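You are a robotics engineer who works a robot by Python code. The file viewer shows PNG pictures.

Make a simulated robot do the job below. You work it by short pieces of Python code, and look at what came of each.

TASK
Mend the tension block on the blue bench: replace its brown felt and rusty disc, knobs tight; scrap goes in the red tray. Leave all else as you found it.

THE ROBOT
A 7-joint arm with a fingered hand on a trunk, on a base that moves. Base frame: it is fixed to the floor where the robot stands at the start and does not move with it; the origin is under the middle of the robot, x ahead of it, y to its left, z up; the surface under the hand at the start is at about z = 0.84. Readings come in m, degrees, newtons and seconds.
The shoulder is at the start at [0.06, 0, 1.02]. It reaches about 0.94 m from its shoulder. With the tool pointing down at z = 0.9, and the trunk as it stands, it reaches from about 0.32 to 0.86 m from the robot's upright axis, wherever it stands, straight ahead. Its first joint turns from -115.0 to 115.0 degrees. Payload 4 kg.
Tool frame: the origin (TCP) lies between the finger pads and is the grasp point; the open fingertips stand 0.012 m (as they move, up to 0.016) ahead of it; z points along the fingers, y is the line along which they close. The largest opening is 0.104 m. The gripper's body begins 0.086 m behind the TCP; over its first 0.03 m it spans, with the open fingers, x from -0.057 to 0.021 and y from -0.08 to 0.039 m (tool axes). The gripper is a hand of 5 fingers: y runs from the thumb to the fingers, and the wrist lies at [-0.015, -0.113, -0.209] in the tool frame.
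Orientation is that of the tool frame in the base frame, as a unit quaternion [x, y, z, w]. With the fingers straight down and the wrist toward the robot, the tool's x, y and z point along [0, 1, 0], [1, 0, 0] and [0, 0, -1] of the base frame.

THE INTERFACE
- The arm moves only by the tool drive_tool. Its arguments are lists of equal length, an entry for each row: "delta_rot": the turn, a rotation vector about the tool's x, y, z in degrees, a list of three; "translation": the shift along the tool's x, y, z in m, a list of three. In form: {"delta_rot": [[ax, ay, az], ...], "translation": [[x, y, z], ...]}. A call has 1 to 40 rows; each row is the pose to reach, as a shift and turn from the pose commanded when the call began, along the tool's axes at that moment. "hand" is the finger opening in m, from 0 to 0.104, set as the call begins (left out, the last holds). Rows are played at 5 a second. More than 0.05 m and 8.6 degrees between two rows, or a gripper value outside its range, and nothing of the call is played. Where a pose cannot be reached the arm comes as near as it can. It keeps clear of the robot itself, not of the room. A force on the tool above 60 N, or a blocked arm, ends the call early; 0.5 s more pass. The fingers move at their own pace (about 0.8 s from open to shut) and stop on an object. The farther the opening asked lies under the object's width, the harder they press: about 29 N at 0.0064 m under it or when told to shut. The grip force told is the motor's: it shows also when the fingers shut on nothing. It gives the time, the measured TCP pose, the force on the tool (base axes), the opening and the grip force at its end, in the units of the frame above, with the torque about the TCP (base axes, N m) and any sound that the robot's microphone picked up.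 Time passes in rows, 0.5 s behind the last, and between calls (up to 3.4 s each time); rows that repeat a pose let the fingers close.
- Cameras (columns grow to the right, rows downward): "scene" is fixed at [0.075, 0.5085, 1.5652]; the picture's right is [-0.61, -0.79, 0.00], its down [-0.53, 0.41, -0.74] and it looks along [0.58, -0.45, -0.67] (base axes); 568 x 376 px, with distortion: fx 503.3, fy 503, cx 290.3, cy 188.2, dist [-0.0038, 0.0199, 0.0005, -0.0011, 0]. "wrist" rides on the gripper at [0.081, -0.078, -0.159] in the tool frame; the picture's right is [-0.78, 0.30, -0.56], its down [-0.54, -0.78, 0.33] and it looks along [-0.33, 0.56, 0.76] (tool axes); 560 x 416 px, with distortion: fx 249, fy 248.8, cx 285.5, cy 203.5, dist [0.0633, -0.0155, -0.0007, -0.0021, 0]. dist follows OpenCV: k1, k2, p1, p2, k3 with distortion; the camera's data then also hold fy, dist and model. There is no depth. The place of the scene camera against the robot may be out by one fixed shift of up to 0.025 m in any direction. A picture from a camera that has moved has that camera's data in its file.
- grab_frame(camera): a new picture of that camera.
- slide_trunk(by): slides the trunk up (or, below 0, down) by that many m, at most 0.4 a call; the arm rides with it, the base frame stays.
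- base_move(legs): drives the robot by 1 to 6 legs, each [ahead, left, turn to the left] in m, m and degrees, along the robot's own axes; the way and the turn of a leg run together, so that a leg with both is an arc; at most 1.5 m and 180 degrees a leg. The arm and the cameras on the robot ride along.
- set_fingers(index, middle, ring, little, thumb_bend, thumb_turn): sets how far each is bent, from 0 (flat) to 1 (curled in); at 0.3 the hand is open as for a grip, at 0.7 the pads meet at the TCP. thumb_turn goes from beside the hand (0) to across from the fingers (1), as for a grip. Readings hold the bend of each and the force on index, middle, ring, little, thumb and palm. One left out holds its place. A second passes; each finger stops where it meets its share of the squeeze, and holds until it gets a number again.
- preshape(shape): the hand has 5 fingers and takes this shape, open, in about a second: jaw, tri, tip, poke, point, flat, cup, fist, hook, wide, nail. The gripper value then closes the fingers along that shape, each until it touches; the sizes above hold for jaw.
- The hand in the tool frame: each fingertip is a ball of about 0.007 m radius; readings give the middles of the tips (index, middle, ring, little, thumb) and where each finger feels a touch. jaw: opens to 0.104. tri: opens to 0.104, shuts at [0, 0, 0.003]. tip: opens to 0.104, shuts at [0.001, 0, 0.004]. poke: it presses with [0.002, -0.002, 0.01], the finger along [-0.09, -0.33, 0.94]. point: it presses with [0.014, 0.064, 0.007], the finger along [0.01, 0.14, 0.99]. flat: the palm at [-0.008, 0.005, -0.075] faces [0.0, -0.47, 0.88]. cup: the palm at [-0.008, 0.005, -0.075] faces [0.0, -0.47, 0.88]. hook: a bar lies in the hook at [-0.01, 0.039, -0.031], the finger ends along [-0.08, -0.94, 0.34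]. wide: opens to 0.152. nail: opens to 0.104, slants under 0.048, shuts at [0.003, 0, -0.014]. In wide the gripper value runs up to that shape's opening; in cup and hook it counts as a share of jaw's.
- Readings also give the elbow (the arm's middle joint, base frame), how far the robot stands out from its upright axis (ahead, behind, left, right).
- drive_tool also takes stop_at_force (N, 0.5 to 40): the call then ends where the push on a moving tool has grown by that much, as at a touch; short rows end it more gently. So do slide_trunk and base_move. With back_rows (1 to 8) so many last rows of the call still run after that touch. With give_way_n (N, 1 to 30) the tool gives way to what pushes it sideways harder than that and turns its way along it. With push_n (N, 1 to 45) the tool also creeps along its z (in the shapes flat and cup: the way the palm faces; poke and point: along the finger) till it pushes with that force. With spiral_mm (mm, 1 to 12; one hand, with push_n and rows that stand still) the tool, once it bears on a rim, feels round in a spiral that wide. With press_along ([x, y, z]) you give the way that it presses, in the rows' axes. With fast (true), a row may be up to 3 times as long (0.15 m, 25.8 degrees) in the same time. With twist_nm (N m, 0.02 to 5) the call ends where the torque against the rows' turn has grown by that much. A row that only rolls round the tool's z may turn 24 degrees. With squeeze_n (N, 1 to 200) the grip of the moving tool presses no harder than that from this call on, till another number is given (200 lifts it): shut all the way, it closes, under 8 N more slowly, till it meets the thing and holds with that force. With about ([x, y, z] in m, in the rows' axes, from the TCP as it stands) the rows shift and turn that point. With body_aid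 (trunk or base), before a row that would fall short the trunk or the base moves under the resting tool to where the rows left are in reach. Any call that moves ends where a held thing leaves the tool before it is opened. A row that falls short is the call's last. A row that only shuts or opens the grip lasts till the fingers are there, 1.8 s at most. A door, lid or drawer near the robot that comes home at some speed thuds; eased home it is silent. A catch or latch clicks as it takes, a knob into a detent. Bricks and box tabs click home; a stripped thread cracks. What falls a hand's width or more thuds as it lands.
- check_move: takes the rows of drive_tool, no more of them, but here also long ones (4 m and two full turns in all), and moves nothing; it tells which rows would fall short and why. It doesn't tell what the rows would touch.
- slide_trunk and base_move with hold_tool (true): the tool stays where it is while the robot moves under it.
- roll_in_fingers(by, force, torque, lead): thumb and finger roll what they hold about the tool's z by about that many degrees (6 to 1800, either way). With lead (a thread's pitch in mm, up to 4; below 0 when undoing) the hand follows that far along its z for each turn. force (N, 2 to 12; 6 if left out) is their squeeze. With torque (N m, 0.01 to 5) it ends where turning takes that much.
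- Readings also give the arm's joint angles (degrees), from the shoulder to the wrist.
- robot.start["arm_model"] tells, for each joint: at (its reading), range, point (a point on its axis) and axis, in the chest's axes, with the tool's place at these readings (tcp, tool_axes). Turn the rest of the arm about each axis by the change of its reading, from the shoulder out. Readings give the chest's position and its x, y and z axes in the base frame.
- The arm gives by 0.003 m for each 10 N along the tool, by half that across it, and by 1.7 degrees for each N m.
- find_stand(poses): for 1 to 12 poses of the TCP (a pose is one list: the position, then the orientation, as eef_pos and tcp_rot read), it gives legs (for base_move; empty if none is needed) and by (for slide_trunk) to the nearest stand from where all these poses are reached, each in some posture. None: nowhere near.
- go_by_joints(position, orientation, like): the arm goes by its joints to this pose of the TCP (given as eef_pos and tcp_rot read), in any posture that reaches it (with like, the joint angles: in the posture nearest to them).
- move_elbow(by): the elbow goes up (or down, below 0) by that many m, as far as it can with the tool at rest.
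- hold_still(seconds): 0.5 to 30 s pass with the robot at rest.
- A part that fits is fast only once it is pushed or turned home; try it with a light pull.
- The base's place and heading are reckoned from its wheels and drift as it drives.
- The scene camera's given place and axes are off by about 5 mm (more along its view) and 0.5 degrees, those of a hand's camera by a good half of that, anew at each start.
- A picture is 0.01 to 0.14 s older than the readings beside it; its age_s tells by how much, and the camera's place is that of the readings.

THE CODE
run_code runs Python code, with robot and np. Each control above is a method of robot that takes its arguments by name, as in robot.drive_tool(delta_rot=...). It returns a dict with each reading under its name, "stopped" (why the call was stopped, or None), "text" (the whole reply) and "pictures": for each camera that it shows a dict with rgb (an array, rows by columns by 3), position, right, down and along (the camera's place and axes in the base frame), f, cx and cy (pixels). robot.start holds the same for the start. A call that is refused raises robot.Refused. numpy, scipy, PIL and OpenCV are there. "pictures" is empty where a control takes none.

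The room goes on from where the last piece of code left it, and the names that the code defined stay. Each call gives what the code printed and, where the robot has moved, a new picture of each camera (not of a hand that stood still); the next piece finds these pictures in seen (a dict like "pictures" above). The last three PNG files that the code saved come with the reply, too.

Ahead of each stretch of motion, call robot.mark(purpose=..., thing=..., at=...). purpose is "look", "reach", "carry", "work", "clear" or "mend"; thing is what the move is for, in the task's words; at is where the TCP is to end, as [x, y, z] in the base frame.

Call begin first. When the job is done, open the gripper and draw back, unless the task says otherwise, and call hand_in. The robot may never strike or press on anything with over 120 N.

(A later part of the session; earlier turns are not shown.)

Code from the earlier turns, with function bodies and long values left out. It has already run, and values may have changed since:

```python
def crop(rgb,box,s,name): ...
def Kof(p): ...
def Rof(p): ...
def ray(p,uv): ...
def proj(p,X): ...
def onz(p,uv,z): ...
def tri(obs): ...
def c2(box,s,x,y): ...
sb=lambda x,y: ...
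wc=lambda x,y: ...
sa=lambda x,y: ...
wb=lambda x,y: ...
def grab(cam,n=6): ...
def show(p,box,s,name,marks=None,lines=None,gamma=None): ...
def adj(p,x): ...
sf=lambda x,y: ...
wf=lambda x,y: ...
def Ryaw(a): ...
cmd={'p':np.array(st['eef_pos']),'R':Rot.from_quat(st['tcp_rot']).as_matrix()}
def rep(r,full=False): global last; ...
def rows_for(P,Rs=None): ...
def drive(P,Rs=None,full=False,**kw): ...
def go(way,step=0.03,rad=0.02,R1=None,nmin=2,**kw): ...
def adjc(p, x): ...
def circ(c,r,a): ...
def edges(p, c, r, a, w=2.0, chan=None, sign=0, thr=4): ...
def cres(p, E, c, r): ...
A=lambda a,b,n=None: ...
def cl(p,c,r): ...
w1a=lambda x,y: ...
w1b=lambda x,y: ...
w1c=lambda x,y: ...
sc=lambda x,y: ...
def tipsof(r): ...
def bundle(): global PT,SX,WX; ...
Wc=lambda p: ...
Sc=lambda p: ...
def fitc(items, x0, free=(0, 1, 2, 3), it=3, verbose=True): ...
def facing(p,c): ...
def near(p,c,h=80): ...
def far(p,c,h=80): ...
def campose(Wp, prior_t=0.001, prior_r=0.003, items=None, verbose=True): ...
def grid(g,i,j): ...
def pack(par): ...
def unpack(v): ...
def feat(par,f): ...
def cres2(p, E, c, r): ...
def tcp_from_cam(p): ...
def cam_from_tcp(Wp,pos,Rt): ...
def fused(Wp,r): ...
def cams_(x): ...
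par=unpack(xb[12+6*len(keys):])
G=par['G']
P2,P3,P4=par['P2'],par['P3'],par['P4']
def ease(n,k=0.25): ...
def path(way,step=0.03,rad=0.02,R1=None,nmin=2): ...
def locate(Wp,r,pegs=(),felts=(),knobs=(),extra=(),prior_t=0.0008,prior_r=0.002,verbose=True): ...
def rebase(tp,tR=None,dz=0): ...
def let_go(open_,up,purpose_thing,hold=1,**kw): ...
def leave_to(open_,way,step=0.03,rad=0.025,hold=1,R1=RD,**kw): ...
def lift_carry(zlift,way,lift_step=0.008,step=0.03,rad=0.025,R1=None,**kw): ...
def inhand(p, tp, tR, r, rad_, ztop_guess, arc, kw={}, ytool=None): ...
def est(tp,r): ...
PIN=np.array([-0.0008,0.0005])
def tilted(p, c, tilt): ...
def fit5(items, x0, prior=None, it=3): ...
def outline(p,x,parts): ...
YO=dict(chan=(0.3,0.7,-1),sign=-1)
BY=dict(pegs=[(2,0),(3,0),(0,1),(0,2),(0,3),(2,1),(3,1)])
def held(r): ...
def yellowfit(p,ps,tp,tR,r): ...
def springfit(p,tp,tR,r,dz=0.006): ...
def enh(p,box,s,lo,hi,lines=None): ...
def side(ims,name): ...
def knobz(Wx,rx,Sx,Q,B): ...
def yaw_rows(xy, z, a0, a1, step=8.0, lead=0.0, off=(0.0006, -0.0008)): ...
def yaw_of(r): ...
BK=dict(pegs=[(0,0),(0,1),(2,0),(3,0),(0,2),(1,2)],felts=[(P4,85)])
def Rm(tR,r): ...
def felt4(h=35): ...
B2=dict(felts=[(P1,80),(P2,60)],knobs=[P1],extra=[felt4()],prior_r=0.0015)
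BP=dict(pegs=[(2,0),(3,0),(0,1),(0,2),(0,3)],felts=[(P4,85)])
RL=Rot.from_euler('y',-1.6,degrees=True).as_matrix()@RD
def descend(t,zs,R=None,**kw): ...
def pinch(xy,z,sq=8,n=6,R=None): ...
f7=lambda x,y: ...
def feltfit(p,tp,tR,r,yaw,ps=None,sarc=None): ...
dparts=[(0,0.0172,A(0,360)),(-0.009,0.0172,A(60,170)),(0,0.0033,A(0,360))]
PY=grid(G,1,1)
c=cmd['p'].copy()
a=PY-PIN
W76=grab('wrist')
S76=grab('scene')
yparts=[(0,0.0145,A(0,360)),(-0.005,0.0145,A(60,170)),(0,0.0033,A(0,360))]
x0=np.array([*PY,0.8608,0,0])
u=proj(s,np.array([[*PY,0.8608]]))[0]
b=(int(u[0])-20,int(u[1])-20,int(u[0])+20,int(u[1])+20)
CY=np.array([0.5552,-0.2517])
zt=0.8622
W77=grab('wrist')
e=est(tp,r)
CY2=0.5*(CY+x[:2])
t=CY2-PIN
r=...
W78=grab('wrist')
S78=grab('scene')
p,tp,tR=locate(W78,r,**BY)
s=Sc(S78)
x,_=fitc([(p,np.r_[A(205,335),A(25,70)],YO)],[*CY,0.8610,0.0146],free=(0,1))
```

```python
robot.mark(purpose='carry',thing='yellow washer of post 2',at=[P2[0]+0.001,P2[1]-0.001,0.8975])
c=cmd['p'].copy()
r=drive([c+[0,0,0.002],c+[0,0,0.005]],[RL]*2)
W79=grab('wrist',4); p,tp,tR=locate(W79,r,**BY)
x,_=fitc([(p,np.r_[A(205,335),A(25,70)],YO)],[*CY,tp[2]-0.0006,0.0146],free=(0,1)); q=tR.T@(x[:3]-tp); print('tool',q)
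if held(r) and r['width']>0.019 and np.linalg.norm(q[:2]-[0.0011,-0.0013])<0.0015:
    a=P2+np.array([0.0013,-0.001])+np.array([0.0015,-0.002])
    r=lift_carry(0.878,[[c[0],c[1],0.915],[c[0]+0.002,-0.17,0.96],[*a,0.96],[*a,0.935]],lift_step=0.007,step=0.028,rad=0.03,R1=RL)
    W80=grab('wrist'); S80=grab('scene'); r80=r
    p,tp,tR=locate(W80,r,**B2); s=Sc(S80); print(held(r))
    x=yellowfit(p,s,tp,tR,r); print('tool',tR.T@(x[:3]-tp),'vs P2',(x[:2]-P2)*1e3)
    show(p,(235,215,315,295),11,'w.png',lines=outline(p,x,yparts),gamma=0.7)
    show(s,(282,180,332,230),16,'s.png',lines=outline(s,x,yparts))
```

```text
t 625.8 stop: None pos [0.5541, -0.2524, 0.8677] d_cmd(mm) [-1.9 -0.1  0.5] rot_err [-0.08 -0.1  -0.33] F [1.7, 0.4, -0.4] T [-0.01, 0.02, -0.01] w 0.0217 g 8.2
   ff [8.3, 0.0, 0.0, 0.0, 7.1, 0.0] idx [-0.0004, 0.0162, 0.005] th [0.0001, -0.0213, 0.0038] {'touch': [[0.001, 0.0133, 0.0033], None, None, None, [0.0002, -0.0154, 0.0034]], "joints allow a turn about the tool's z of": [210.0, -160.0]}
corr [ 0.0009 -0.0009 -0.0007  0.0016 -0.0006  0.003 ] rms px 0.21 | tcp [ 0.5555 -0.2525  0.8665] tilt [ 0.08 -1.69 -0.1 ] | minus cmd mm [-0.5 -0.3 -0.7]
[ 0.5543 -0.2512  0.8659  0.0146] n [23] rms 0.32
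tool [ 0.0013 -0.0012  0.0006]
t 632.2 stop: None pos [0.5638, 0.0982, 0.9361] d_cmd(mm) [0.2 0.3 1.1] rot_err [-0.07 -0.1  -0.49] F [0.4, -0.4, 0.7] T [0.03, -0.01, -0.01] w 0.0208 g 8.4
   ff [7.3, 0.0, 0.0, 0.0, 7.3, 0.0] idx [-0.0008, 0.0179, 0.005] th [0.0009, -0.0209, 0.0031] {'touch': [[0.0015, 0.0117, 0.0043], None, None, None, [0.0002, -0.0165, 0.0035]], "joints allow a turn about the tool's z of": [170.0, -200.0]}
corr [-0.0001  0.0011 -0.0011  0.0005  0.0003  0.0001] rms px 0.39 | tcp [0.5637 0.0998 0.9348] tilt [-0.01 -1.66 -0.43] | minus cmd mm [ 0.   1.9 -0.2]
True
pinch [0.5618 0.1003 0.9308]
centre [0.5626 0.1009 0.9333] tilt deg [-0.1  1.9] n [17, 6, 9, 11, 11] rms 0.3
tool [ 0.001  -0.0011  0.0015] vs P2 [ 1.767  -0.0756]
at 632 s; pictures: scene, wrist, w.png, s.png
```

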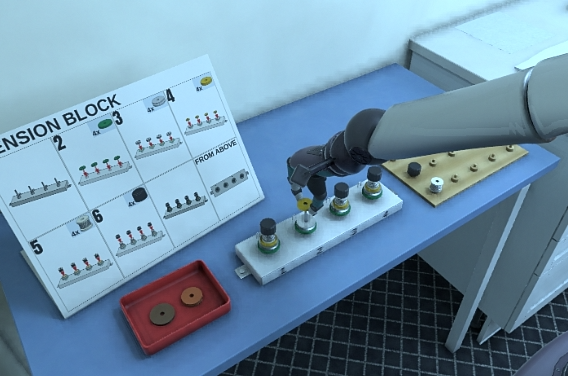

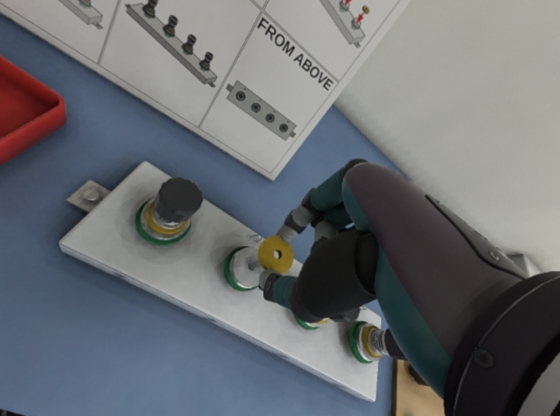

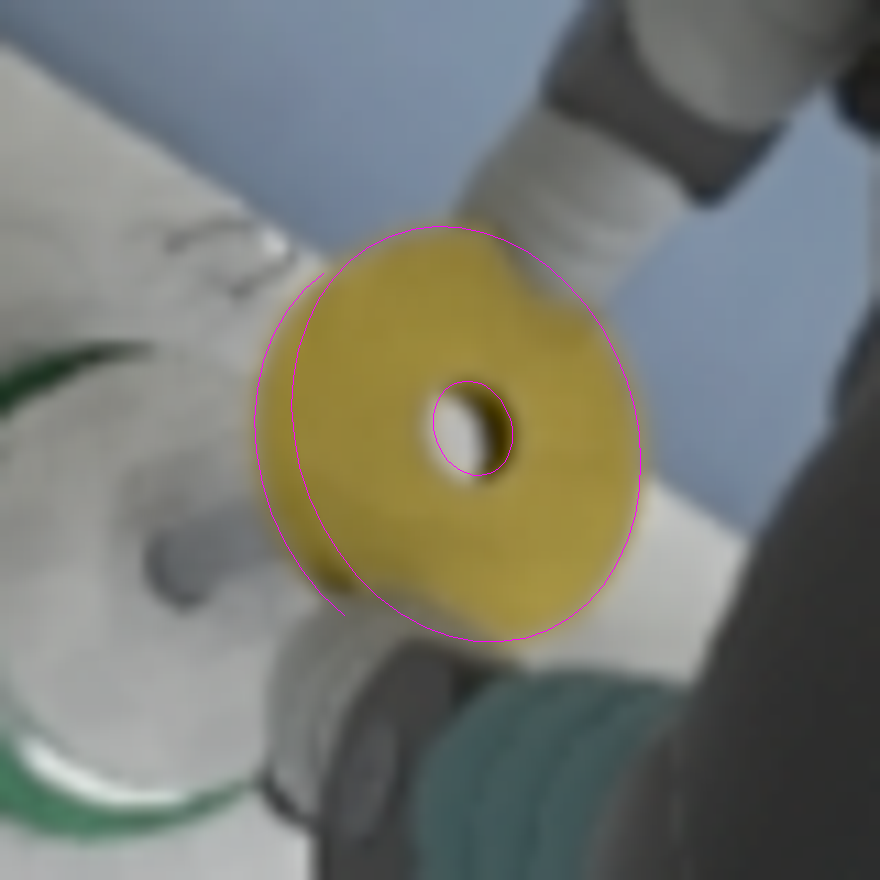

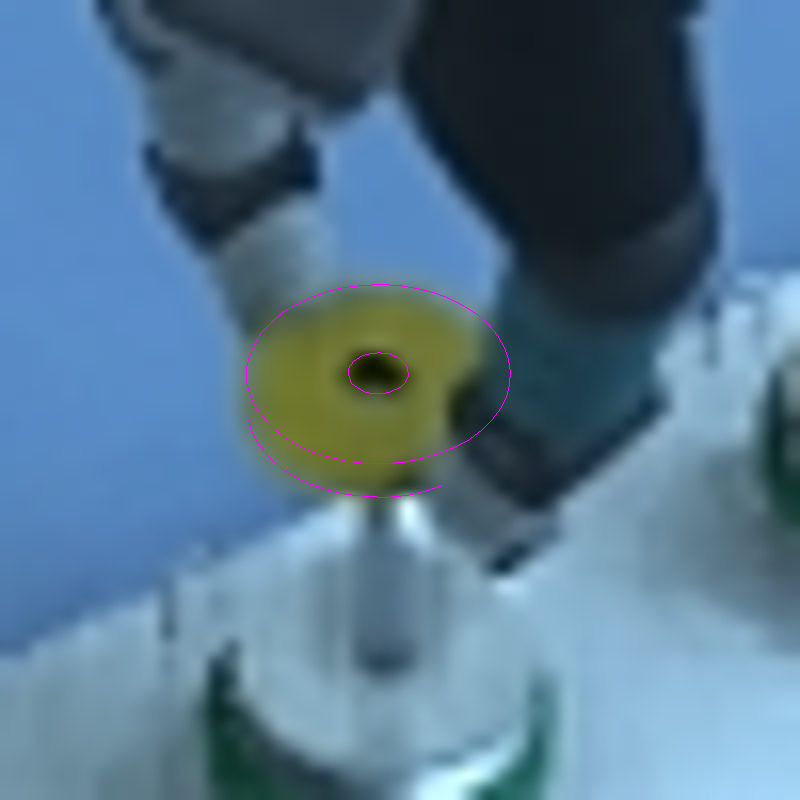

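```python
off=np.array([0.5625,0.1010])-tp[:2]
rebase(est(tp,r),Rm(tR,r))
t=P2-off; print(t)
r=descend(t,[0.9325,0.930,0.928,0.926,0.924,0.921,0.916,0.911,0.906,0.902,0.8995],stop_at_force=4)
W81=grab('wrist'); S81=grab('scene'); r81=r
p,tp,tR=locate(W81,r,**B2); s=Sc(S81)
x0=np.array([*P2,tp[2]-0.0012,0,0])
show(p,(235,215,315,295),11,'w.png',lines=outline(p,x0,yparts),gamma=0.7)
show(s,(280,195,340,250),14,'s.png',lines=outline(s,x0,yparts[:2]))
```

```text
[0.562  0.0998]
t 634.9 stop: None pos [0.5624, 0.0987, 0.8988] d_cmd(mm) [ 0.4 -1.1 -0.7] rot_err [-0.08 -0.1   0.16] F [0.3, -0.3, 1.1] T [-0.01, -0.02, 0.05] w 0.0209 g 8.1
   ff [7.5, 0.0, 0.1, 0.1, 7.5, 0.0] idx [-0.0008, 0.0179, 0.005] th [0.0, -0.0218, 0.0032] {'touch': [[0.0008, 0.0108, 0.0039], None, None, None, [-0.0003, -0.0152, 0.0039]], "joints allow a turn about the tool's z of": [180.0, -210.0]}
corr [ 0.      0.0005 -0.0008  0.0012  0.0004  0.0003] rms px 0.37 | tcp [0.563  0.0995 0.8978] tilt [ 0.03 -1.69  0.17] | minus cmd mm [ 1.  -0.3 -1.7]
at 635 s; pictures: scene, wrist, w.png, s.png
```

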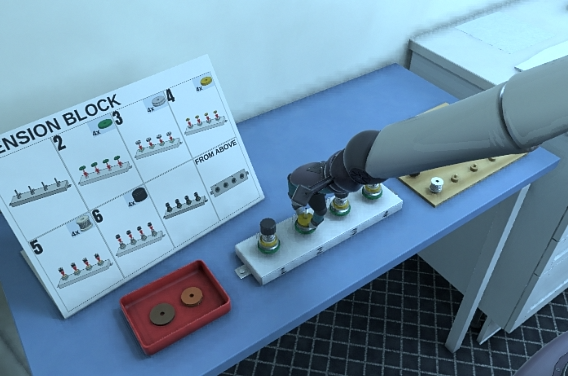

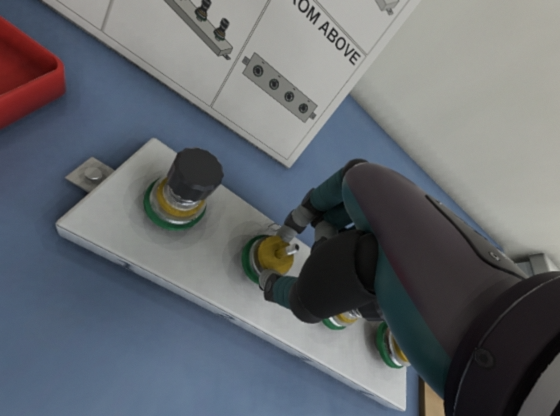

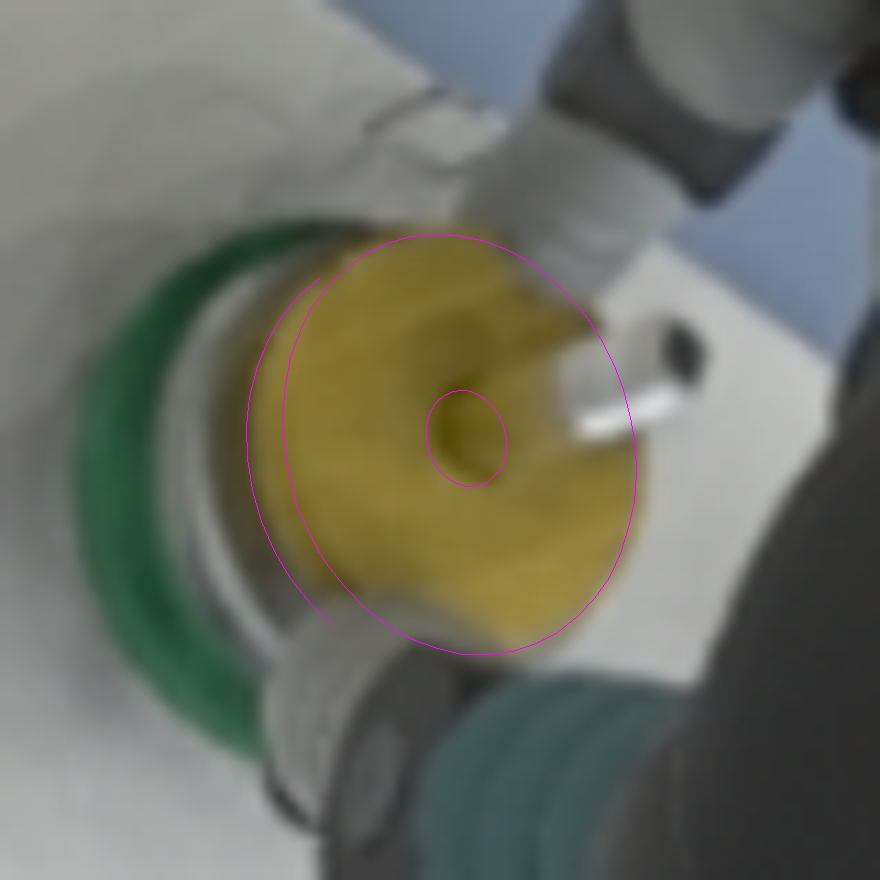

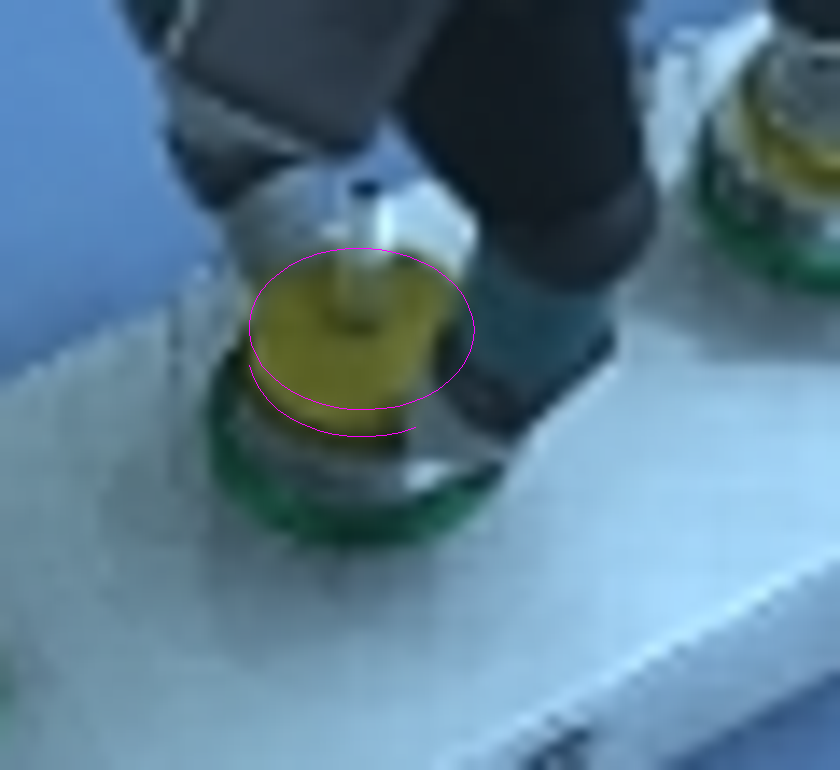

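```python
PS=grid(G,0,0)
rebase(est(tp,r),Rm(tR,r))
c=cmd['p'].copy()
robot.mark(purpose='reach',thing='spring of post 2',at=[PS[0]+0.0008,PS[1]-0.0005,0.8705])
a=PS-PIN+np.array([0.0005,0.002])
r=leave_to(0.040,[[c[0]-0.001,c[1],0.962],[0.507,-0.135,0.962],[*a,0.93],[*a,0.895]],step=0.03,rad=0.025,hold=2,R1=RL)
W82=grab('wrist'); S82=grab('scene'); r82=r
p,tp,tR=locate(W82,r,**BP); s=Sc(S82)
x,_=fitc([(p,A(180,450),{})],[*PS,0.8765,0.012],free=(0,1,3))
xh,_=fitc([(p,A(0,360),{})],[*PS,0.8765,0.0033],free=(0,1,3))
sparts=[(0,0.012,A(0,360)),(-0.0207,0.012,A(60,170)),(0,0.0033,A(0,360))]
show(p,(215,205,315,305),9,'w.png',lines=outline(p,np.array([*x[:3],0,0]),sparts))
show(s,(280,195,340,250),14,'s.png',lines=outline(s,np.array([*P2,0.895,0,0]),yparts[:2]))
```

```text
t 641.1 stop: None pos [0.4956, -0.1868, 0.8956] d_cmd(mm) [-1.2 -0.9  0.6] rot_err [-0.   -0.02  0.16] F [0.2, 0.3, 0.3] T [-0.04, 0.01, 0.01] w 0.0397 g 0.1
   ff [0.0, 0.1, 0.1, 0.0, 0.0, 0.0] idx [-0.0002, 0.027, 0.0037] th [0.0002, -0.0283, 0.0027] {"joints allow a turn about the tool's z of": [220.0, -180.0]}
corr [ 0.0009 -0.0005 -0.0002  0.0015 -0.0001 -0.0024] rms px 0.19 | tcp [ 0.4969 -0.187   0.8951] tilt [ 0.07 -1.6   0.03] | minus cmd mm [ 0.2 -1.2  0.1]
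[ 0.4949 -0.1869  0.8765  0.0123] n [33] rms 0.27
[ 0.4952 -0.187   0.8765  0.0032] n [46] rms 0.06
at 641 s; pictures: scene, wrist, w.png, s.png
```

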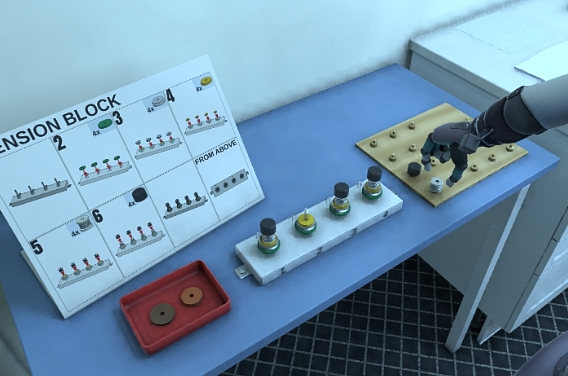

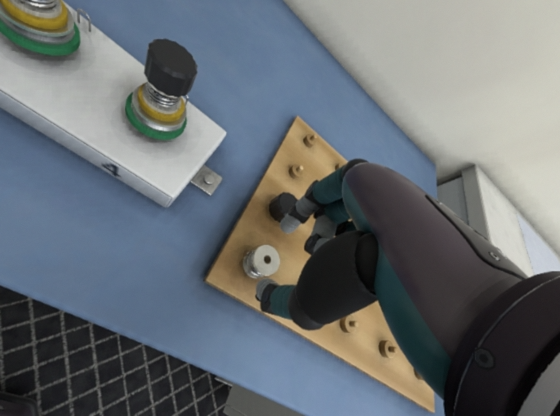

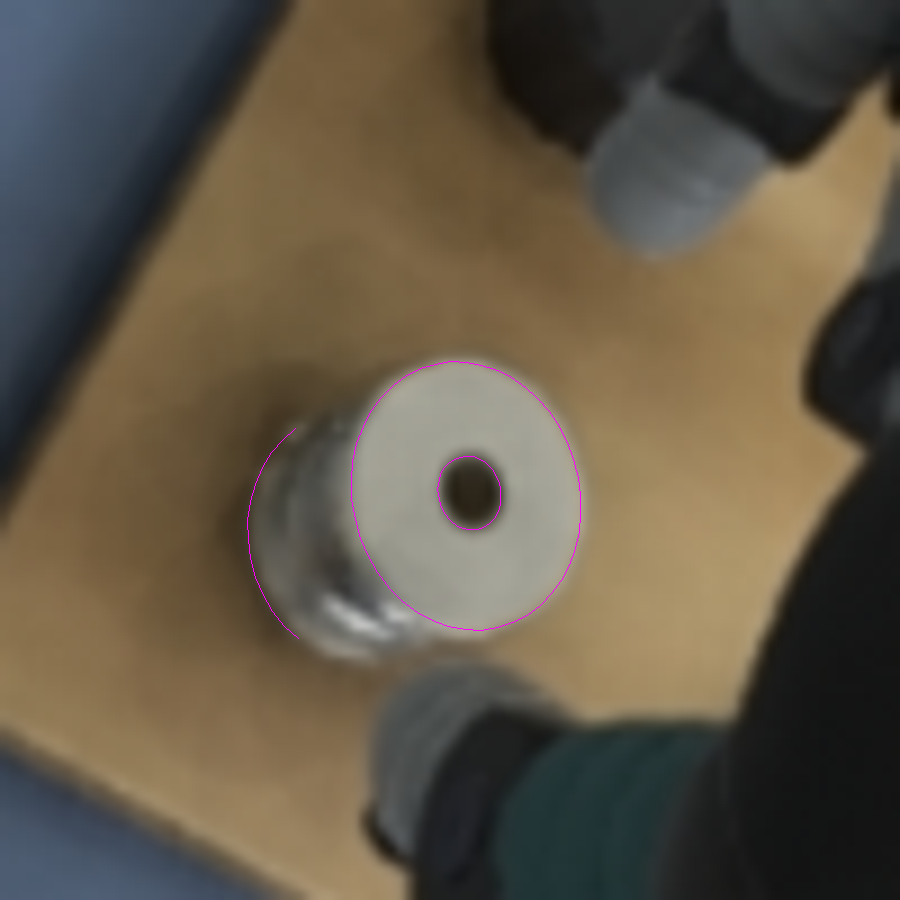

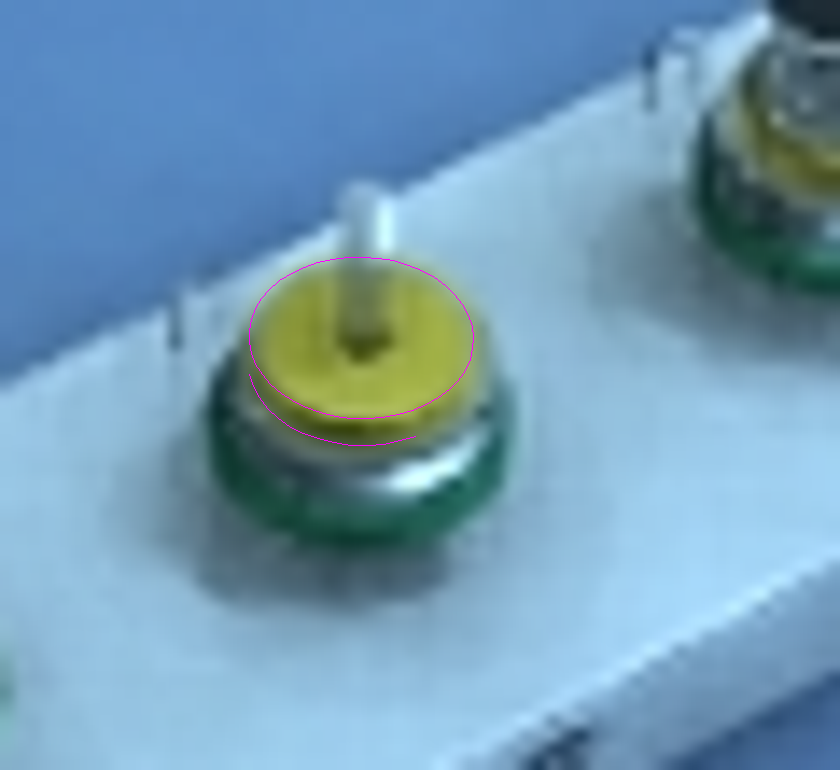

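```python
CS=np.array([0.4952,-0.1871])
rebase(est(tp,r),Rm(tR,r))
t=CS-PIN; zt=0.8705
r=descend(t,[0.891,0.884,0.877,0.8725,zt])
W83=grab('wrist'); p,tp,tR=locate(W83,r,**BP)
e=est(tp,r); print('err mm',(e-np.array([*t,zt]))*1e3)
xh,_=fitc([(p,A(0,360),{})],[*CS,0.8765,0.0033],free=(0,1,3))
if np.linalg.norm(e[:2]-t)<0.002 and abs(e[2]-zt)<0.002:
    rebase(e,Rm(tR,r))
    r=pinch(t,zt,sq=8,n=5)
    print(held(r))
W84=grab('wrist'); S84=grab('scene'); r84=r; p,tp,tR=locate(W84,r,**BP); s=Sc(S84)
xh,_=fitc([(p,A(0,360),{})],[*CS,0.8765,0.0033],free=(0,1,3))
print('tool',tR.T@(xh[:3]-tp))
show(p,(235,215,315,295),11,'w.png',lines=outline(p,np.array([*xh[:3],0,0]),sparts),gamma=0.7)
```

```text
t 642.4 stop: None pos [0.4934, -0.1868, 0.8718] d_cmd(mm) [-2.6  0.8  1.3] rot_err [-0.   -0.02  0.16] F [-0.8, 0.5, -0.7] T [0.0, 0.0, 0.0] w 0.0397 g 0.1
   ff [0.0, 0.0, 0.1, 0.0, 0.1, 0.0] idx [-0.0002, 0.027, 0.0037] th [0.0002, -0.0283, 0.0027] {"joints allow a turn about the tool's z of": [30.0, -190.0]}
corr [ 0.0008 -0.0003 -0.0002  0.0006  0.0004 -0.0026] rms px 0.17 | tcp [ 0.4948 -0.1877  0.871 ] tilt [ 0.05 -1.62  0.03] | minus cmd mm [-1.2 -0.1  0.5]
err mm [-1.1626 -0.1463  0.7556]
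[ 0.4952 -0.187   0.8765  0.0033] n [46] rms 0.07
t 643.9 stop: None pos [0.4962, -0.1867, 0.8712] d_cmd(mm) [0.2 0.9 0.7] rot_err [-0.08 -0.1   0.16] F [2.4, 0.2, 0.8] T [0.01, -0.01, 0.0] w 0.0162 g 8.0
   ff [9.1, 0.0, 0.1, 0.0, 6.8, 0.0] idx [-0.0003, 0.0144, 0.0036] th [-0.0002, -0.018, 0.0032] {'mean force': [1.03, -0.05, 0.24], 'touch': [[0.0003, 0.0106, 0.003], None, None, None, [0.0001, -0.0134, 0.0035]], "joints allow a turn about the tool's z of": [30.0, -190.0]}
True
corr [ 0.001  -0.0007 -0.0002  0.0004  0.0011 -0.0028] rms px 0.22 | tcp [ 0.497  -0.1872  0.8698] tilt [-0.   -1.64 -0.01] | minus cmd mm [ 1.   0.4 -0.7]
[ 0.495  -0.1873  0.8765  0.0033] n [46] rms 0.08
tool [-0.0001 -0.0017 -0.0067]
at 644 s; pictures: scene, wrist, w.png
```

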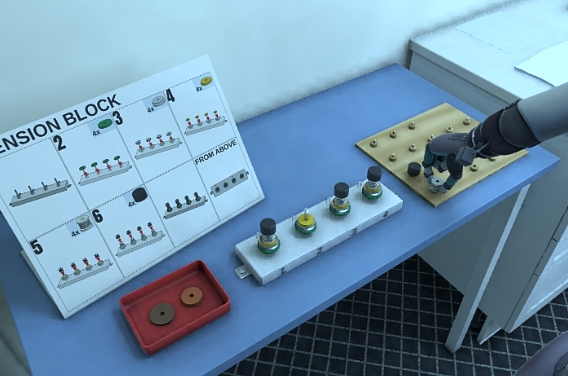

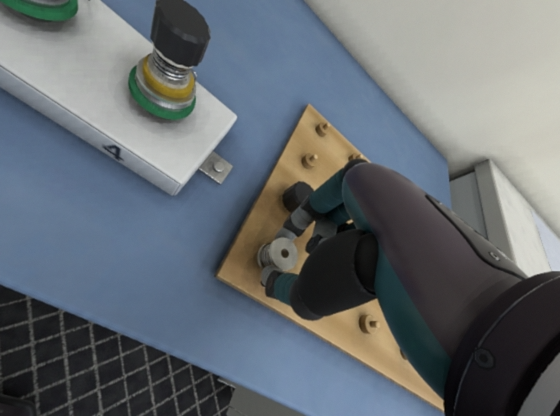

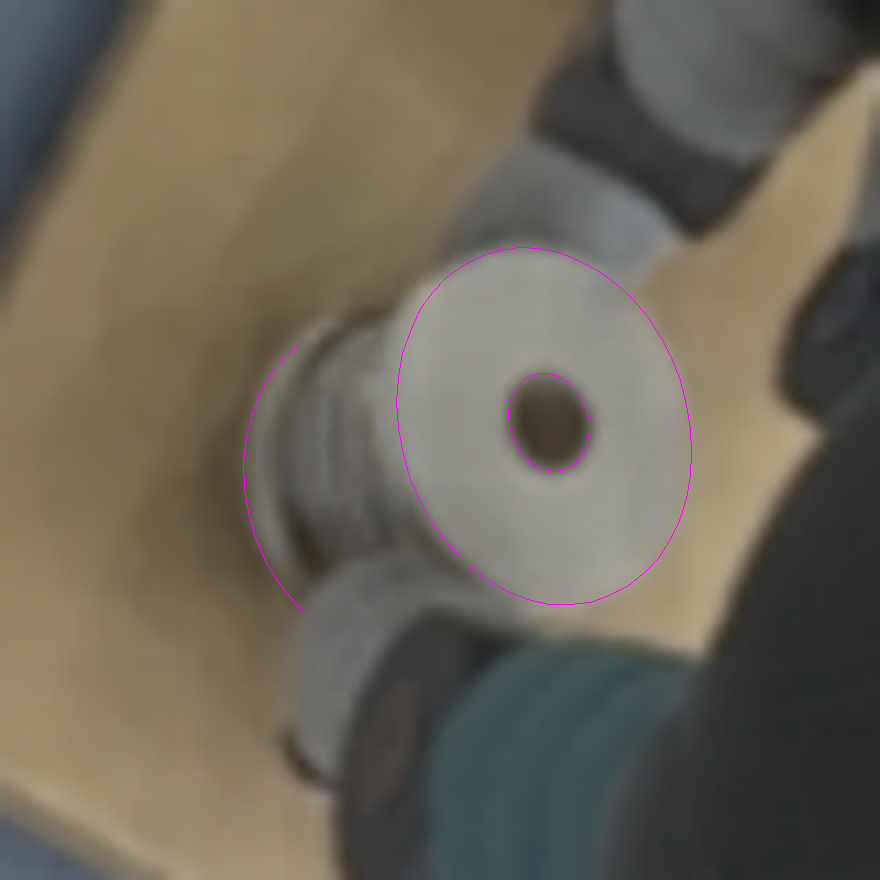

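```python
robot.mark(purpose='carry',thing='spring of post 2',at=[P2[0]+0.0015,P2[1],0.9095])
c=cmd['p'].copy(); a=P2+np.array([0.0016,0.0])+np.array([0.001,-0.0015])
r=lift_carry(0.886,[[c[0],c[1],0.925],[0.507,-0.135,0.966],[*a,0.966],[*a,0.944]],lift_step=0.007,step=0.03,rad=0.03,R1=RL)
W85=grab('wrist'); S85=grab('scene'); r85=r
p,tp,tR=locate(W85,r,**B2); s=Sc(S85); print(held(r))
c0=tp+tR@np.array([-0.0001,-0.0015,-0.0067])
x=fit5([(p,0,0.0033,A(0,360),{}),(p,0,0.0122,A(200,330),{}),(p,0,0.0122,A(30,70),{}),(p,-0.0207,0.012,A(85,140),{}),(s,0,0.0033,A(0,360),dict(w=1.5))],[*c0,0,0],prior=[0.001,0.001,0.0005,0.05,0.05])
print('tool',tR.T@(x[:3]-tp),'top vs P2',(x[:2]-P2)*1e3, 'c0',c0)
show(p,(235,215,315,295),11,'w.png',lines=outline(p,x,sparts),gamma=0.7)
show(s,(282,178,332,228),16,'s.png',lines=outline(s,x,sparts))
```

```text
t 649.3 stop: None pos [0.5638, 0.1003, 0.9429] d_cmd(mm) [ 0.4  0.9 -1.1] rot_err [-0.   -0.02  0.16] F [-0.9, -0.2, -1.0] T [-0.03, 0.0, 0.0] w 0.0167 g 8.0
   ff [8.1, 0.0, 0.0, 0.0, 8.0, 0.0] idx [0.0013, 0.0132, 0.0034] th [0.0003, -0.0191, 0.0028] {'touch': [[0.0007, 0.0089, 0.0038], None, None, None, [-0.0001, -0.0138, 0.003]], "joints allow a turn about the tool's z of": [170.0, -190.0]}
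corr [ 0.      0.0004 -0.0003  0.0007  0.0004 -0.0002] rms px 0.28 | tcp [0.5642 0.101  0.9428] tilt [ 0.02 -1.59  0.13] | minus cmd mm [ 0.8  1.6 -1.2]
True
centre [0.563  0.0993 0.9461] tilt deg [-3.5 -1. ] n [46, 12, 6, 7, 46] rms 0.36
tool [-0.0018 -0.0011 -0.0033] top vs P2 [ 2.2041 -1.6819] c0 [0.5625 0.1009 0.9495]
at 649 s; pictures: scene, wrist, w.png, s.png
```

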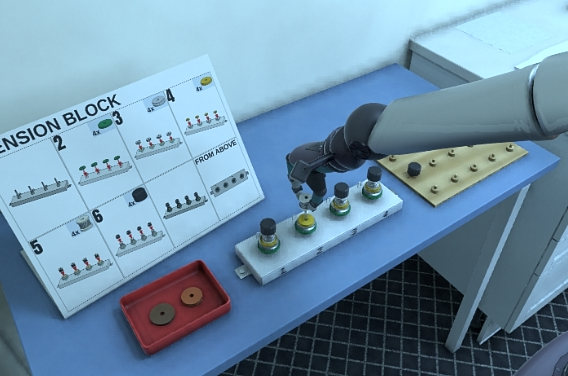

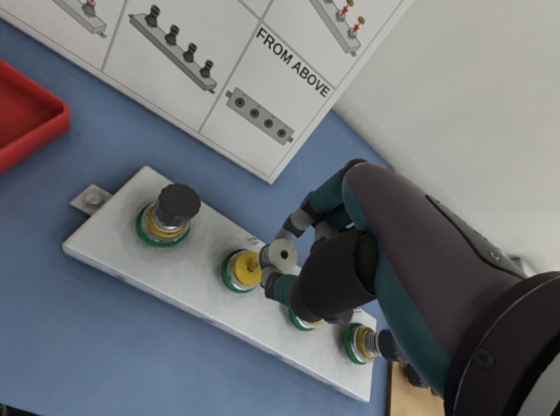

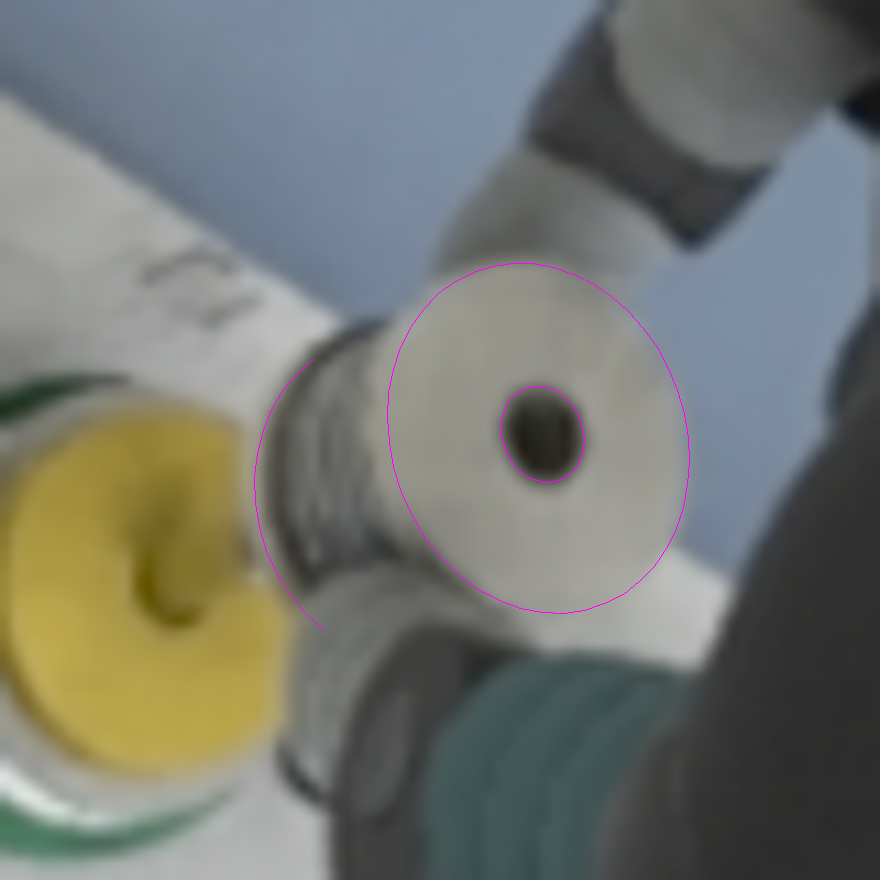

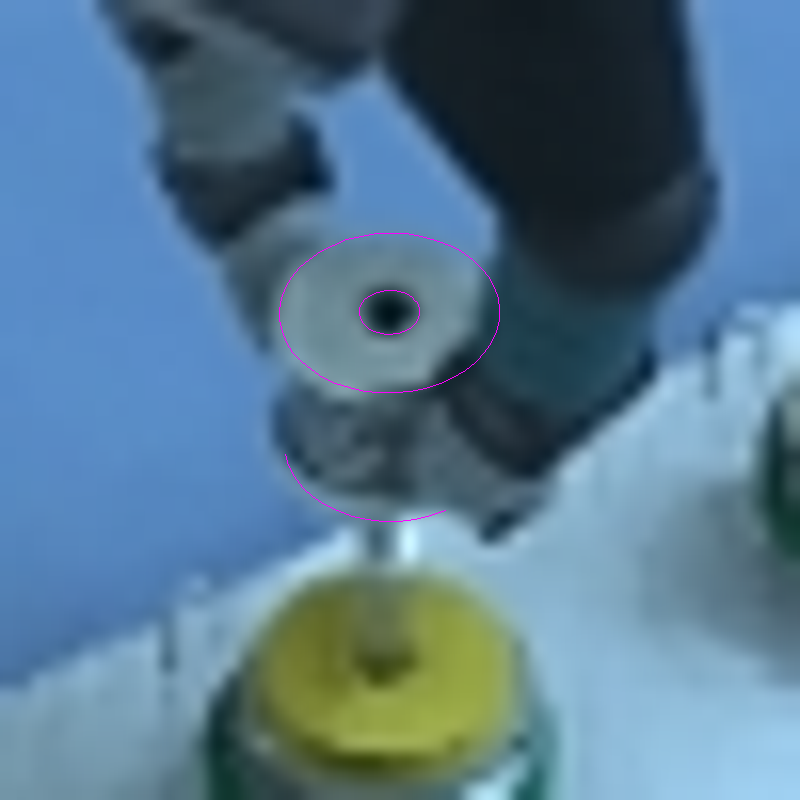

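```python
zt_=tp[2]+0.0065
xh,_=fitc([(p,A(0,360),{})],[*c0[:2],zt_,0.0033],free=(0,1))
print('tool',tR.T@(xh[:3]-tp),'vs P2',(xh[:2]-P2)*1e3,'tips',(np.array(r['fingertips'][0])+np.array(r['fingertips'][4]))/2)
xx=np.array([*xh[:3],0,0])
show(p,(235,215,315,295),11,'w.png',lines=outline(p,xx,sparts+[(-0.0187,0.012,A(60,170))]),gamma=0.9)
p84,tp84,tR84=locate(W84,r84,**BP)
show(p84,(235,215,315,295),11,'w0.png',lines=outline(p84,np.array([0.495,-0.1873,0.8765,0,0]),sparts+[(-0.0187,0.012,A(60,170))]),gamma=0.9)
show(s,(282,178,332,228),16,'s.png',lines=outline(s,xx,sparts))
```

```text
[0.5613 0.1009 0.9493 0.0033] n [46] rms 0.1
tool [-0.0001 -0.0027 -0.0066] vs P2 [ 0.5091 -0.0004] tips [ 0.0008 -0.0029  0.0031]
corr [ 0.001  -0.0007 -0.0002  0.0004  0.0011 -0.0028] rms px 0.22 | tcp [ 0.497  -0.1872  0.8698] tilt [-0.   -1.64 -0.01] | minus cmd mm [ -66.4 -286.6  -74.2]
at 649 s; pictures: w.png, w0.png, s.png
```

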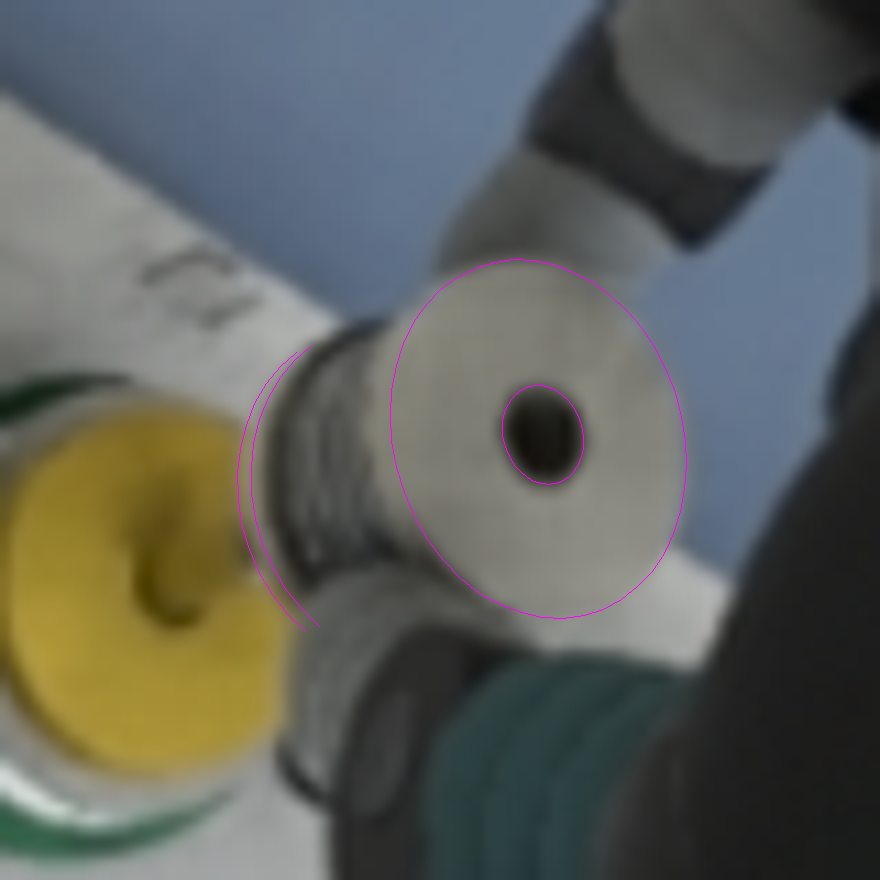

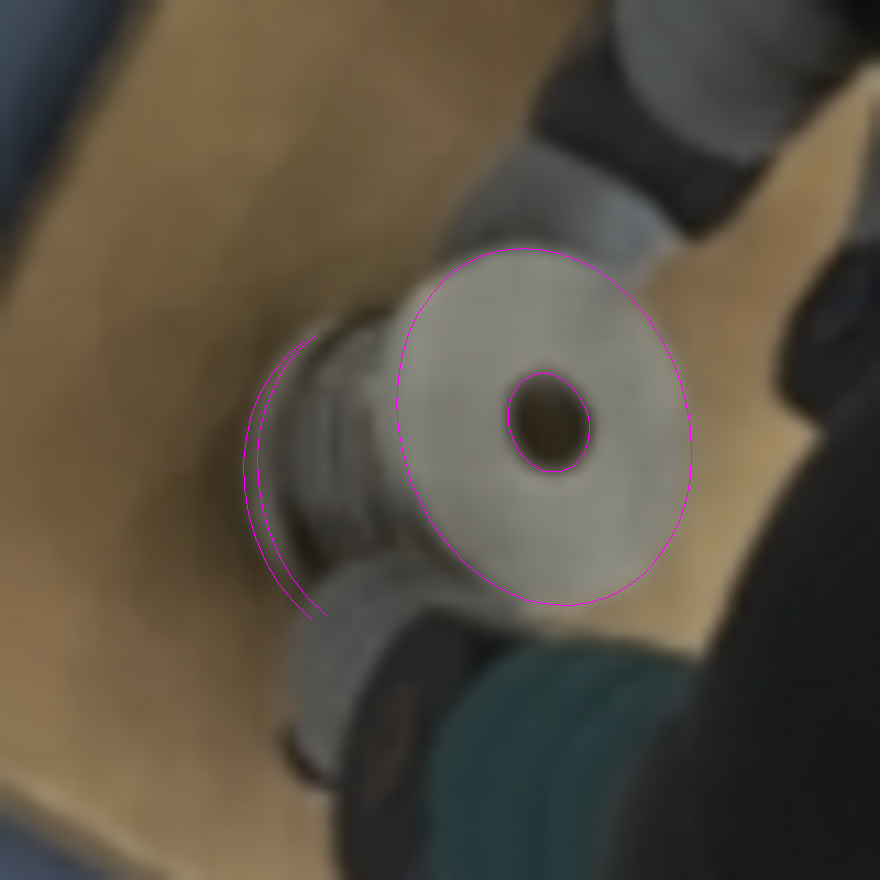

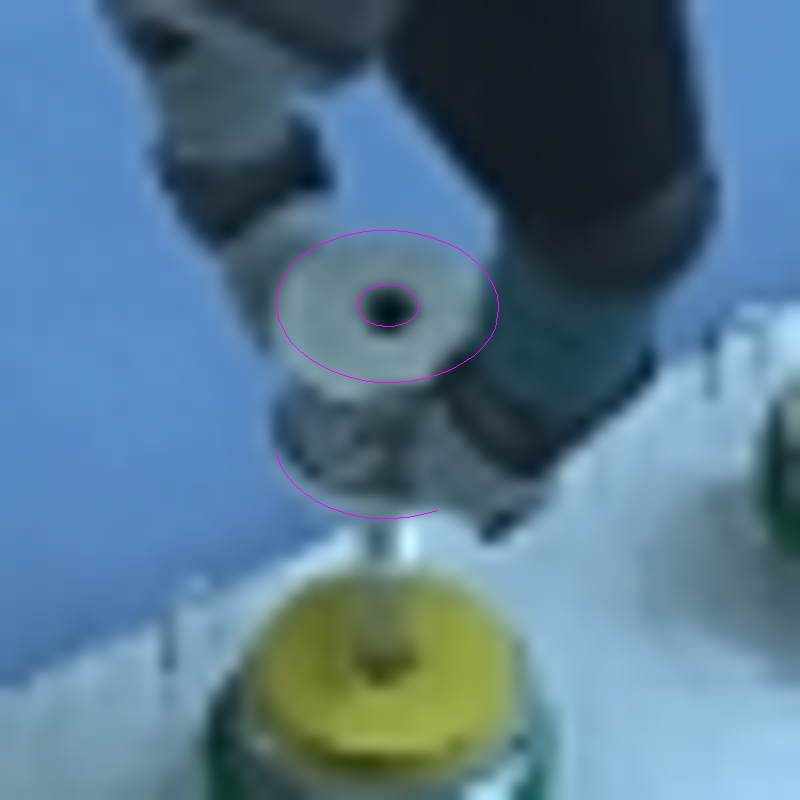

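```python
off=np.array([0.5614,0.1009])-tp[:2]
rebase(est(tp,r),Rm(tR,r))
t=P2-off; print(t)
r=descend(t,[0.9405,0.938,0.936,0.934,0.932,0.929,0.925,0.920,0.916,0.9125,0.9103],stop_at_force=4)
W86=grab('wrist'); S86=grab('scene'); r86=r
p,tp,tR=locate(W86,r,**B2); s=Sc(S86)
x0=np.array([*P2,tp[2]+0.0065,0,0])
show(p,(235,215,315,295),11,'w.png',lines=outline(p,x0,sparts),gamma=0.8)
show(s,(280,190,340,245),14,'s.png',lines=outline(s,x0,sparts[:2]))
```

```text
[0.5636 0.1011]
t 652.0 stop: None pos [0.5644, 0.1009, 0.9119] d_cmd(mm) [ 0.8 -0.2  1.6] rot_err [-0.16 -0.02 -0.16] F [0.0, 0.0, -0.3] T [-0.01, 0.02, 0.02] w 0.0177 g 8.0
   ff [7.7, 0.0, 0.0, 0.0, 7.8, 0.0] idx [0.0013, 0.0132, 0.0034] th [0.0015, -0.0188, 0.004] {'touch': [[0.0006, 0.0092, 0.0042], None, None, None, [0.0011, -0.0139, 0.0027]], "joints allow a turn about the tool's z of": [170.0, -200.0]}
corr [-0.0005  0.0005 -0.0002 -0.0001  0.0004 -0.0003] rms px 0.43 | tcp [0.5636 0.1004 0.9112] tilt [-0.17 -1.6  -0.31] | minus cmd mm [ 0.  -0.6  0.9]
at 652 s; pictures: scene, wrist, w.png, s.png
```

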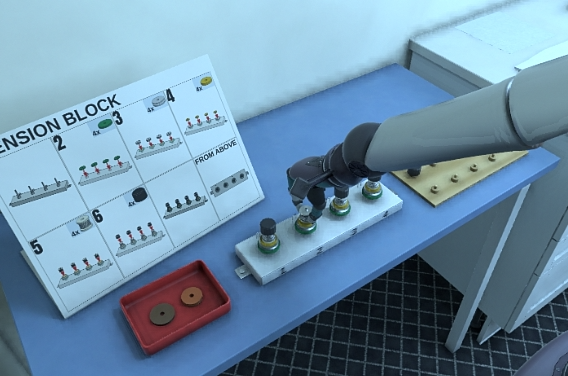

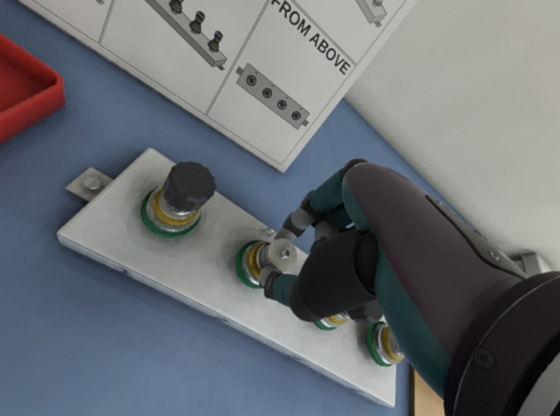

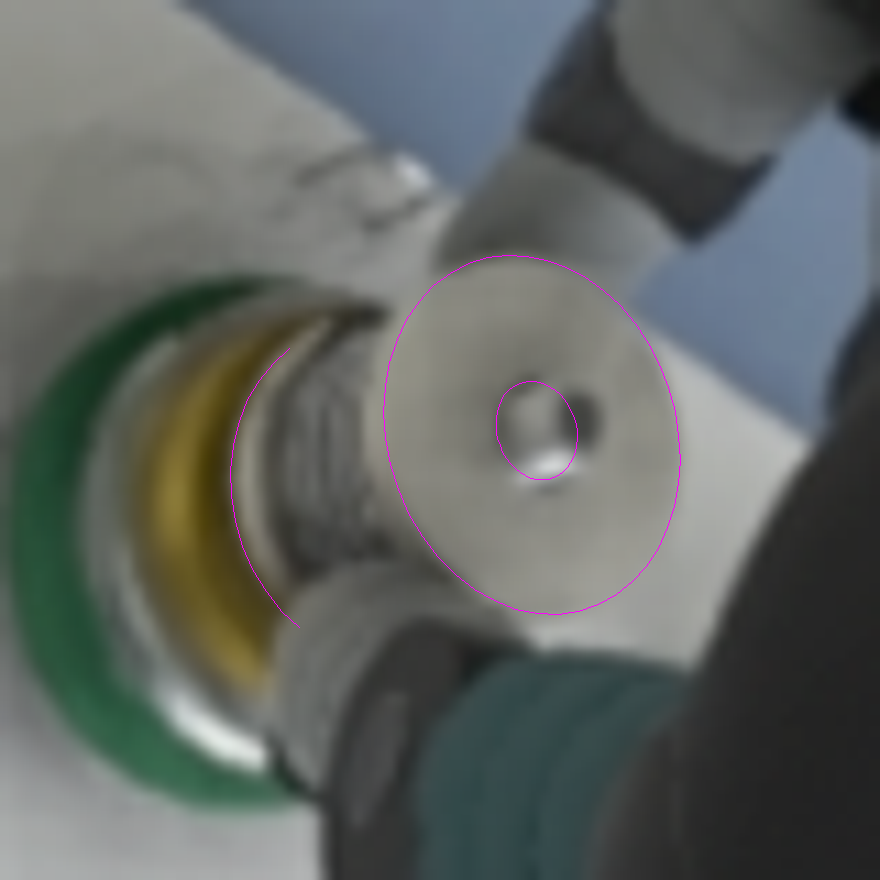

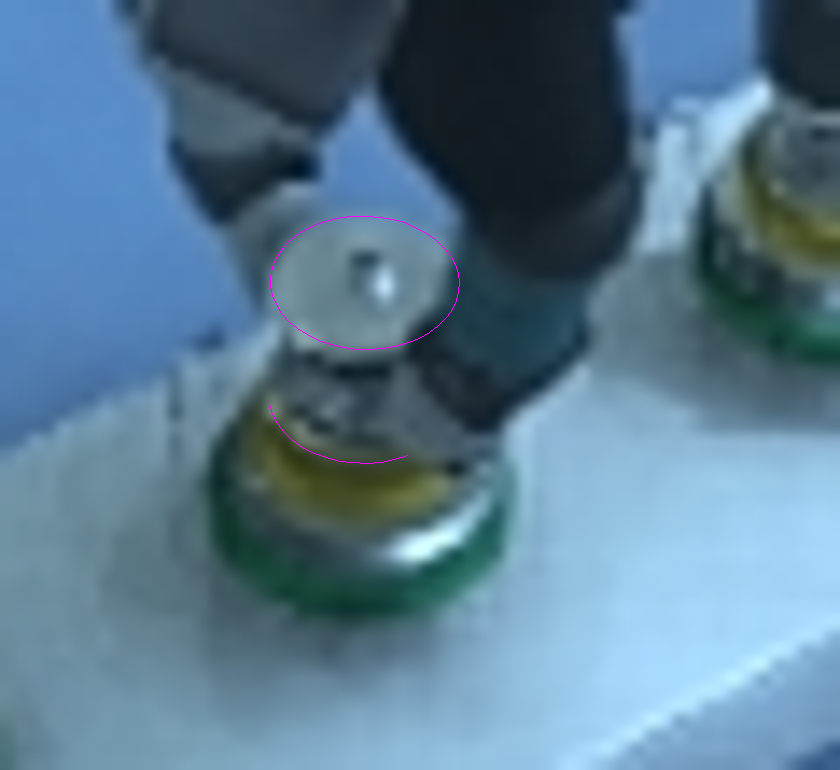

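```python
PK=grid(G,1,0)
rebase(est(tp,r),Rm(tR,r))
c=cmd['p'].copy()
robot.mark(purpose='reach',thing='knob of post 2',at=[PK[0]+0.0008,PK[1]-0.0005,0.8673])
a=PK-PIN+np.array([0.0005,0.002])
r=leave_to(0.040,[[c[0]-0.0015,c[1],0.962],[a[0],-0.135,0.962],[*a,0.93],[*a,0.892]],step=0.03,rad=0.025,hold=2,R1=RL)
W87=grab('wrist'); S87=grab('scene'); r87=r
p,tp,tR=locate(W87,r,**BK); s=Sc(S87)
x,_=fitc([(p,far(p,PK,80),{})],[*PK,0.8718,par['rk']],free=(0,1))
kparts=[(0,0.0132,A(0,360)),(-0.016,0.0132,A(60,170))]
show(p,(215,205,315,305),9,'w.png',lines=outline(p,np.array([*x[:3],0,0]),kparts),gamma=0.6)
show(s,(280,190,340,245),14,'s.png',lines=outline(s,np.array([*P2,0.9157,0,0]),sparts[:2]))
```

```text
t 657.9 stop: None pos [0.5597, -0.1901, 0.8903] d_cmd(mm) [ 0.7 -1.  -1.7] rot_err [-0.08  0.22 -0.33] F [0.4, -0.2, -0.2] T [0.01, -0.03, -0.01] w 0.0417 g 0.1
   ff [0.0, 0.1, 0.0, 0.0, 0.0, 0.0] idx [0.0004, 0.0279, 0.0037] th [-0.0002, -0.0296, 0.0032] {"joints allow a turn about the tool's z of": [200.0, -170.0]}
corr [ 0.0013 -0.001   0.0006  0.003   0.0005 -0.0023] rms px 0.26 | tcp [ 0.5601 -0.1903  0.8908] tilt [ 0.11 -1.34 -0.36] | minus cmd mm [ 1.1 -1.3 -1.2]
[ 0.5578 -0.1907  0.8718  0.0134] n [21] rms 0.18
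at 658 s; pictures: scene, wrist, w.png, s.png
```

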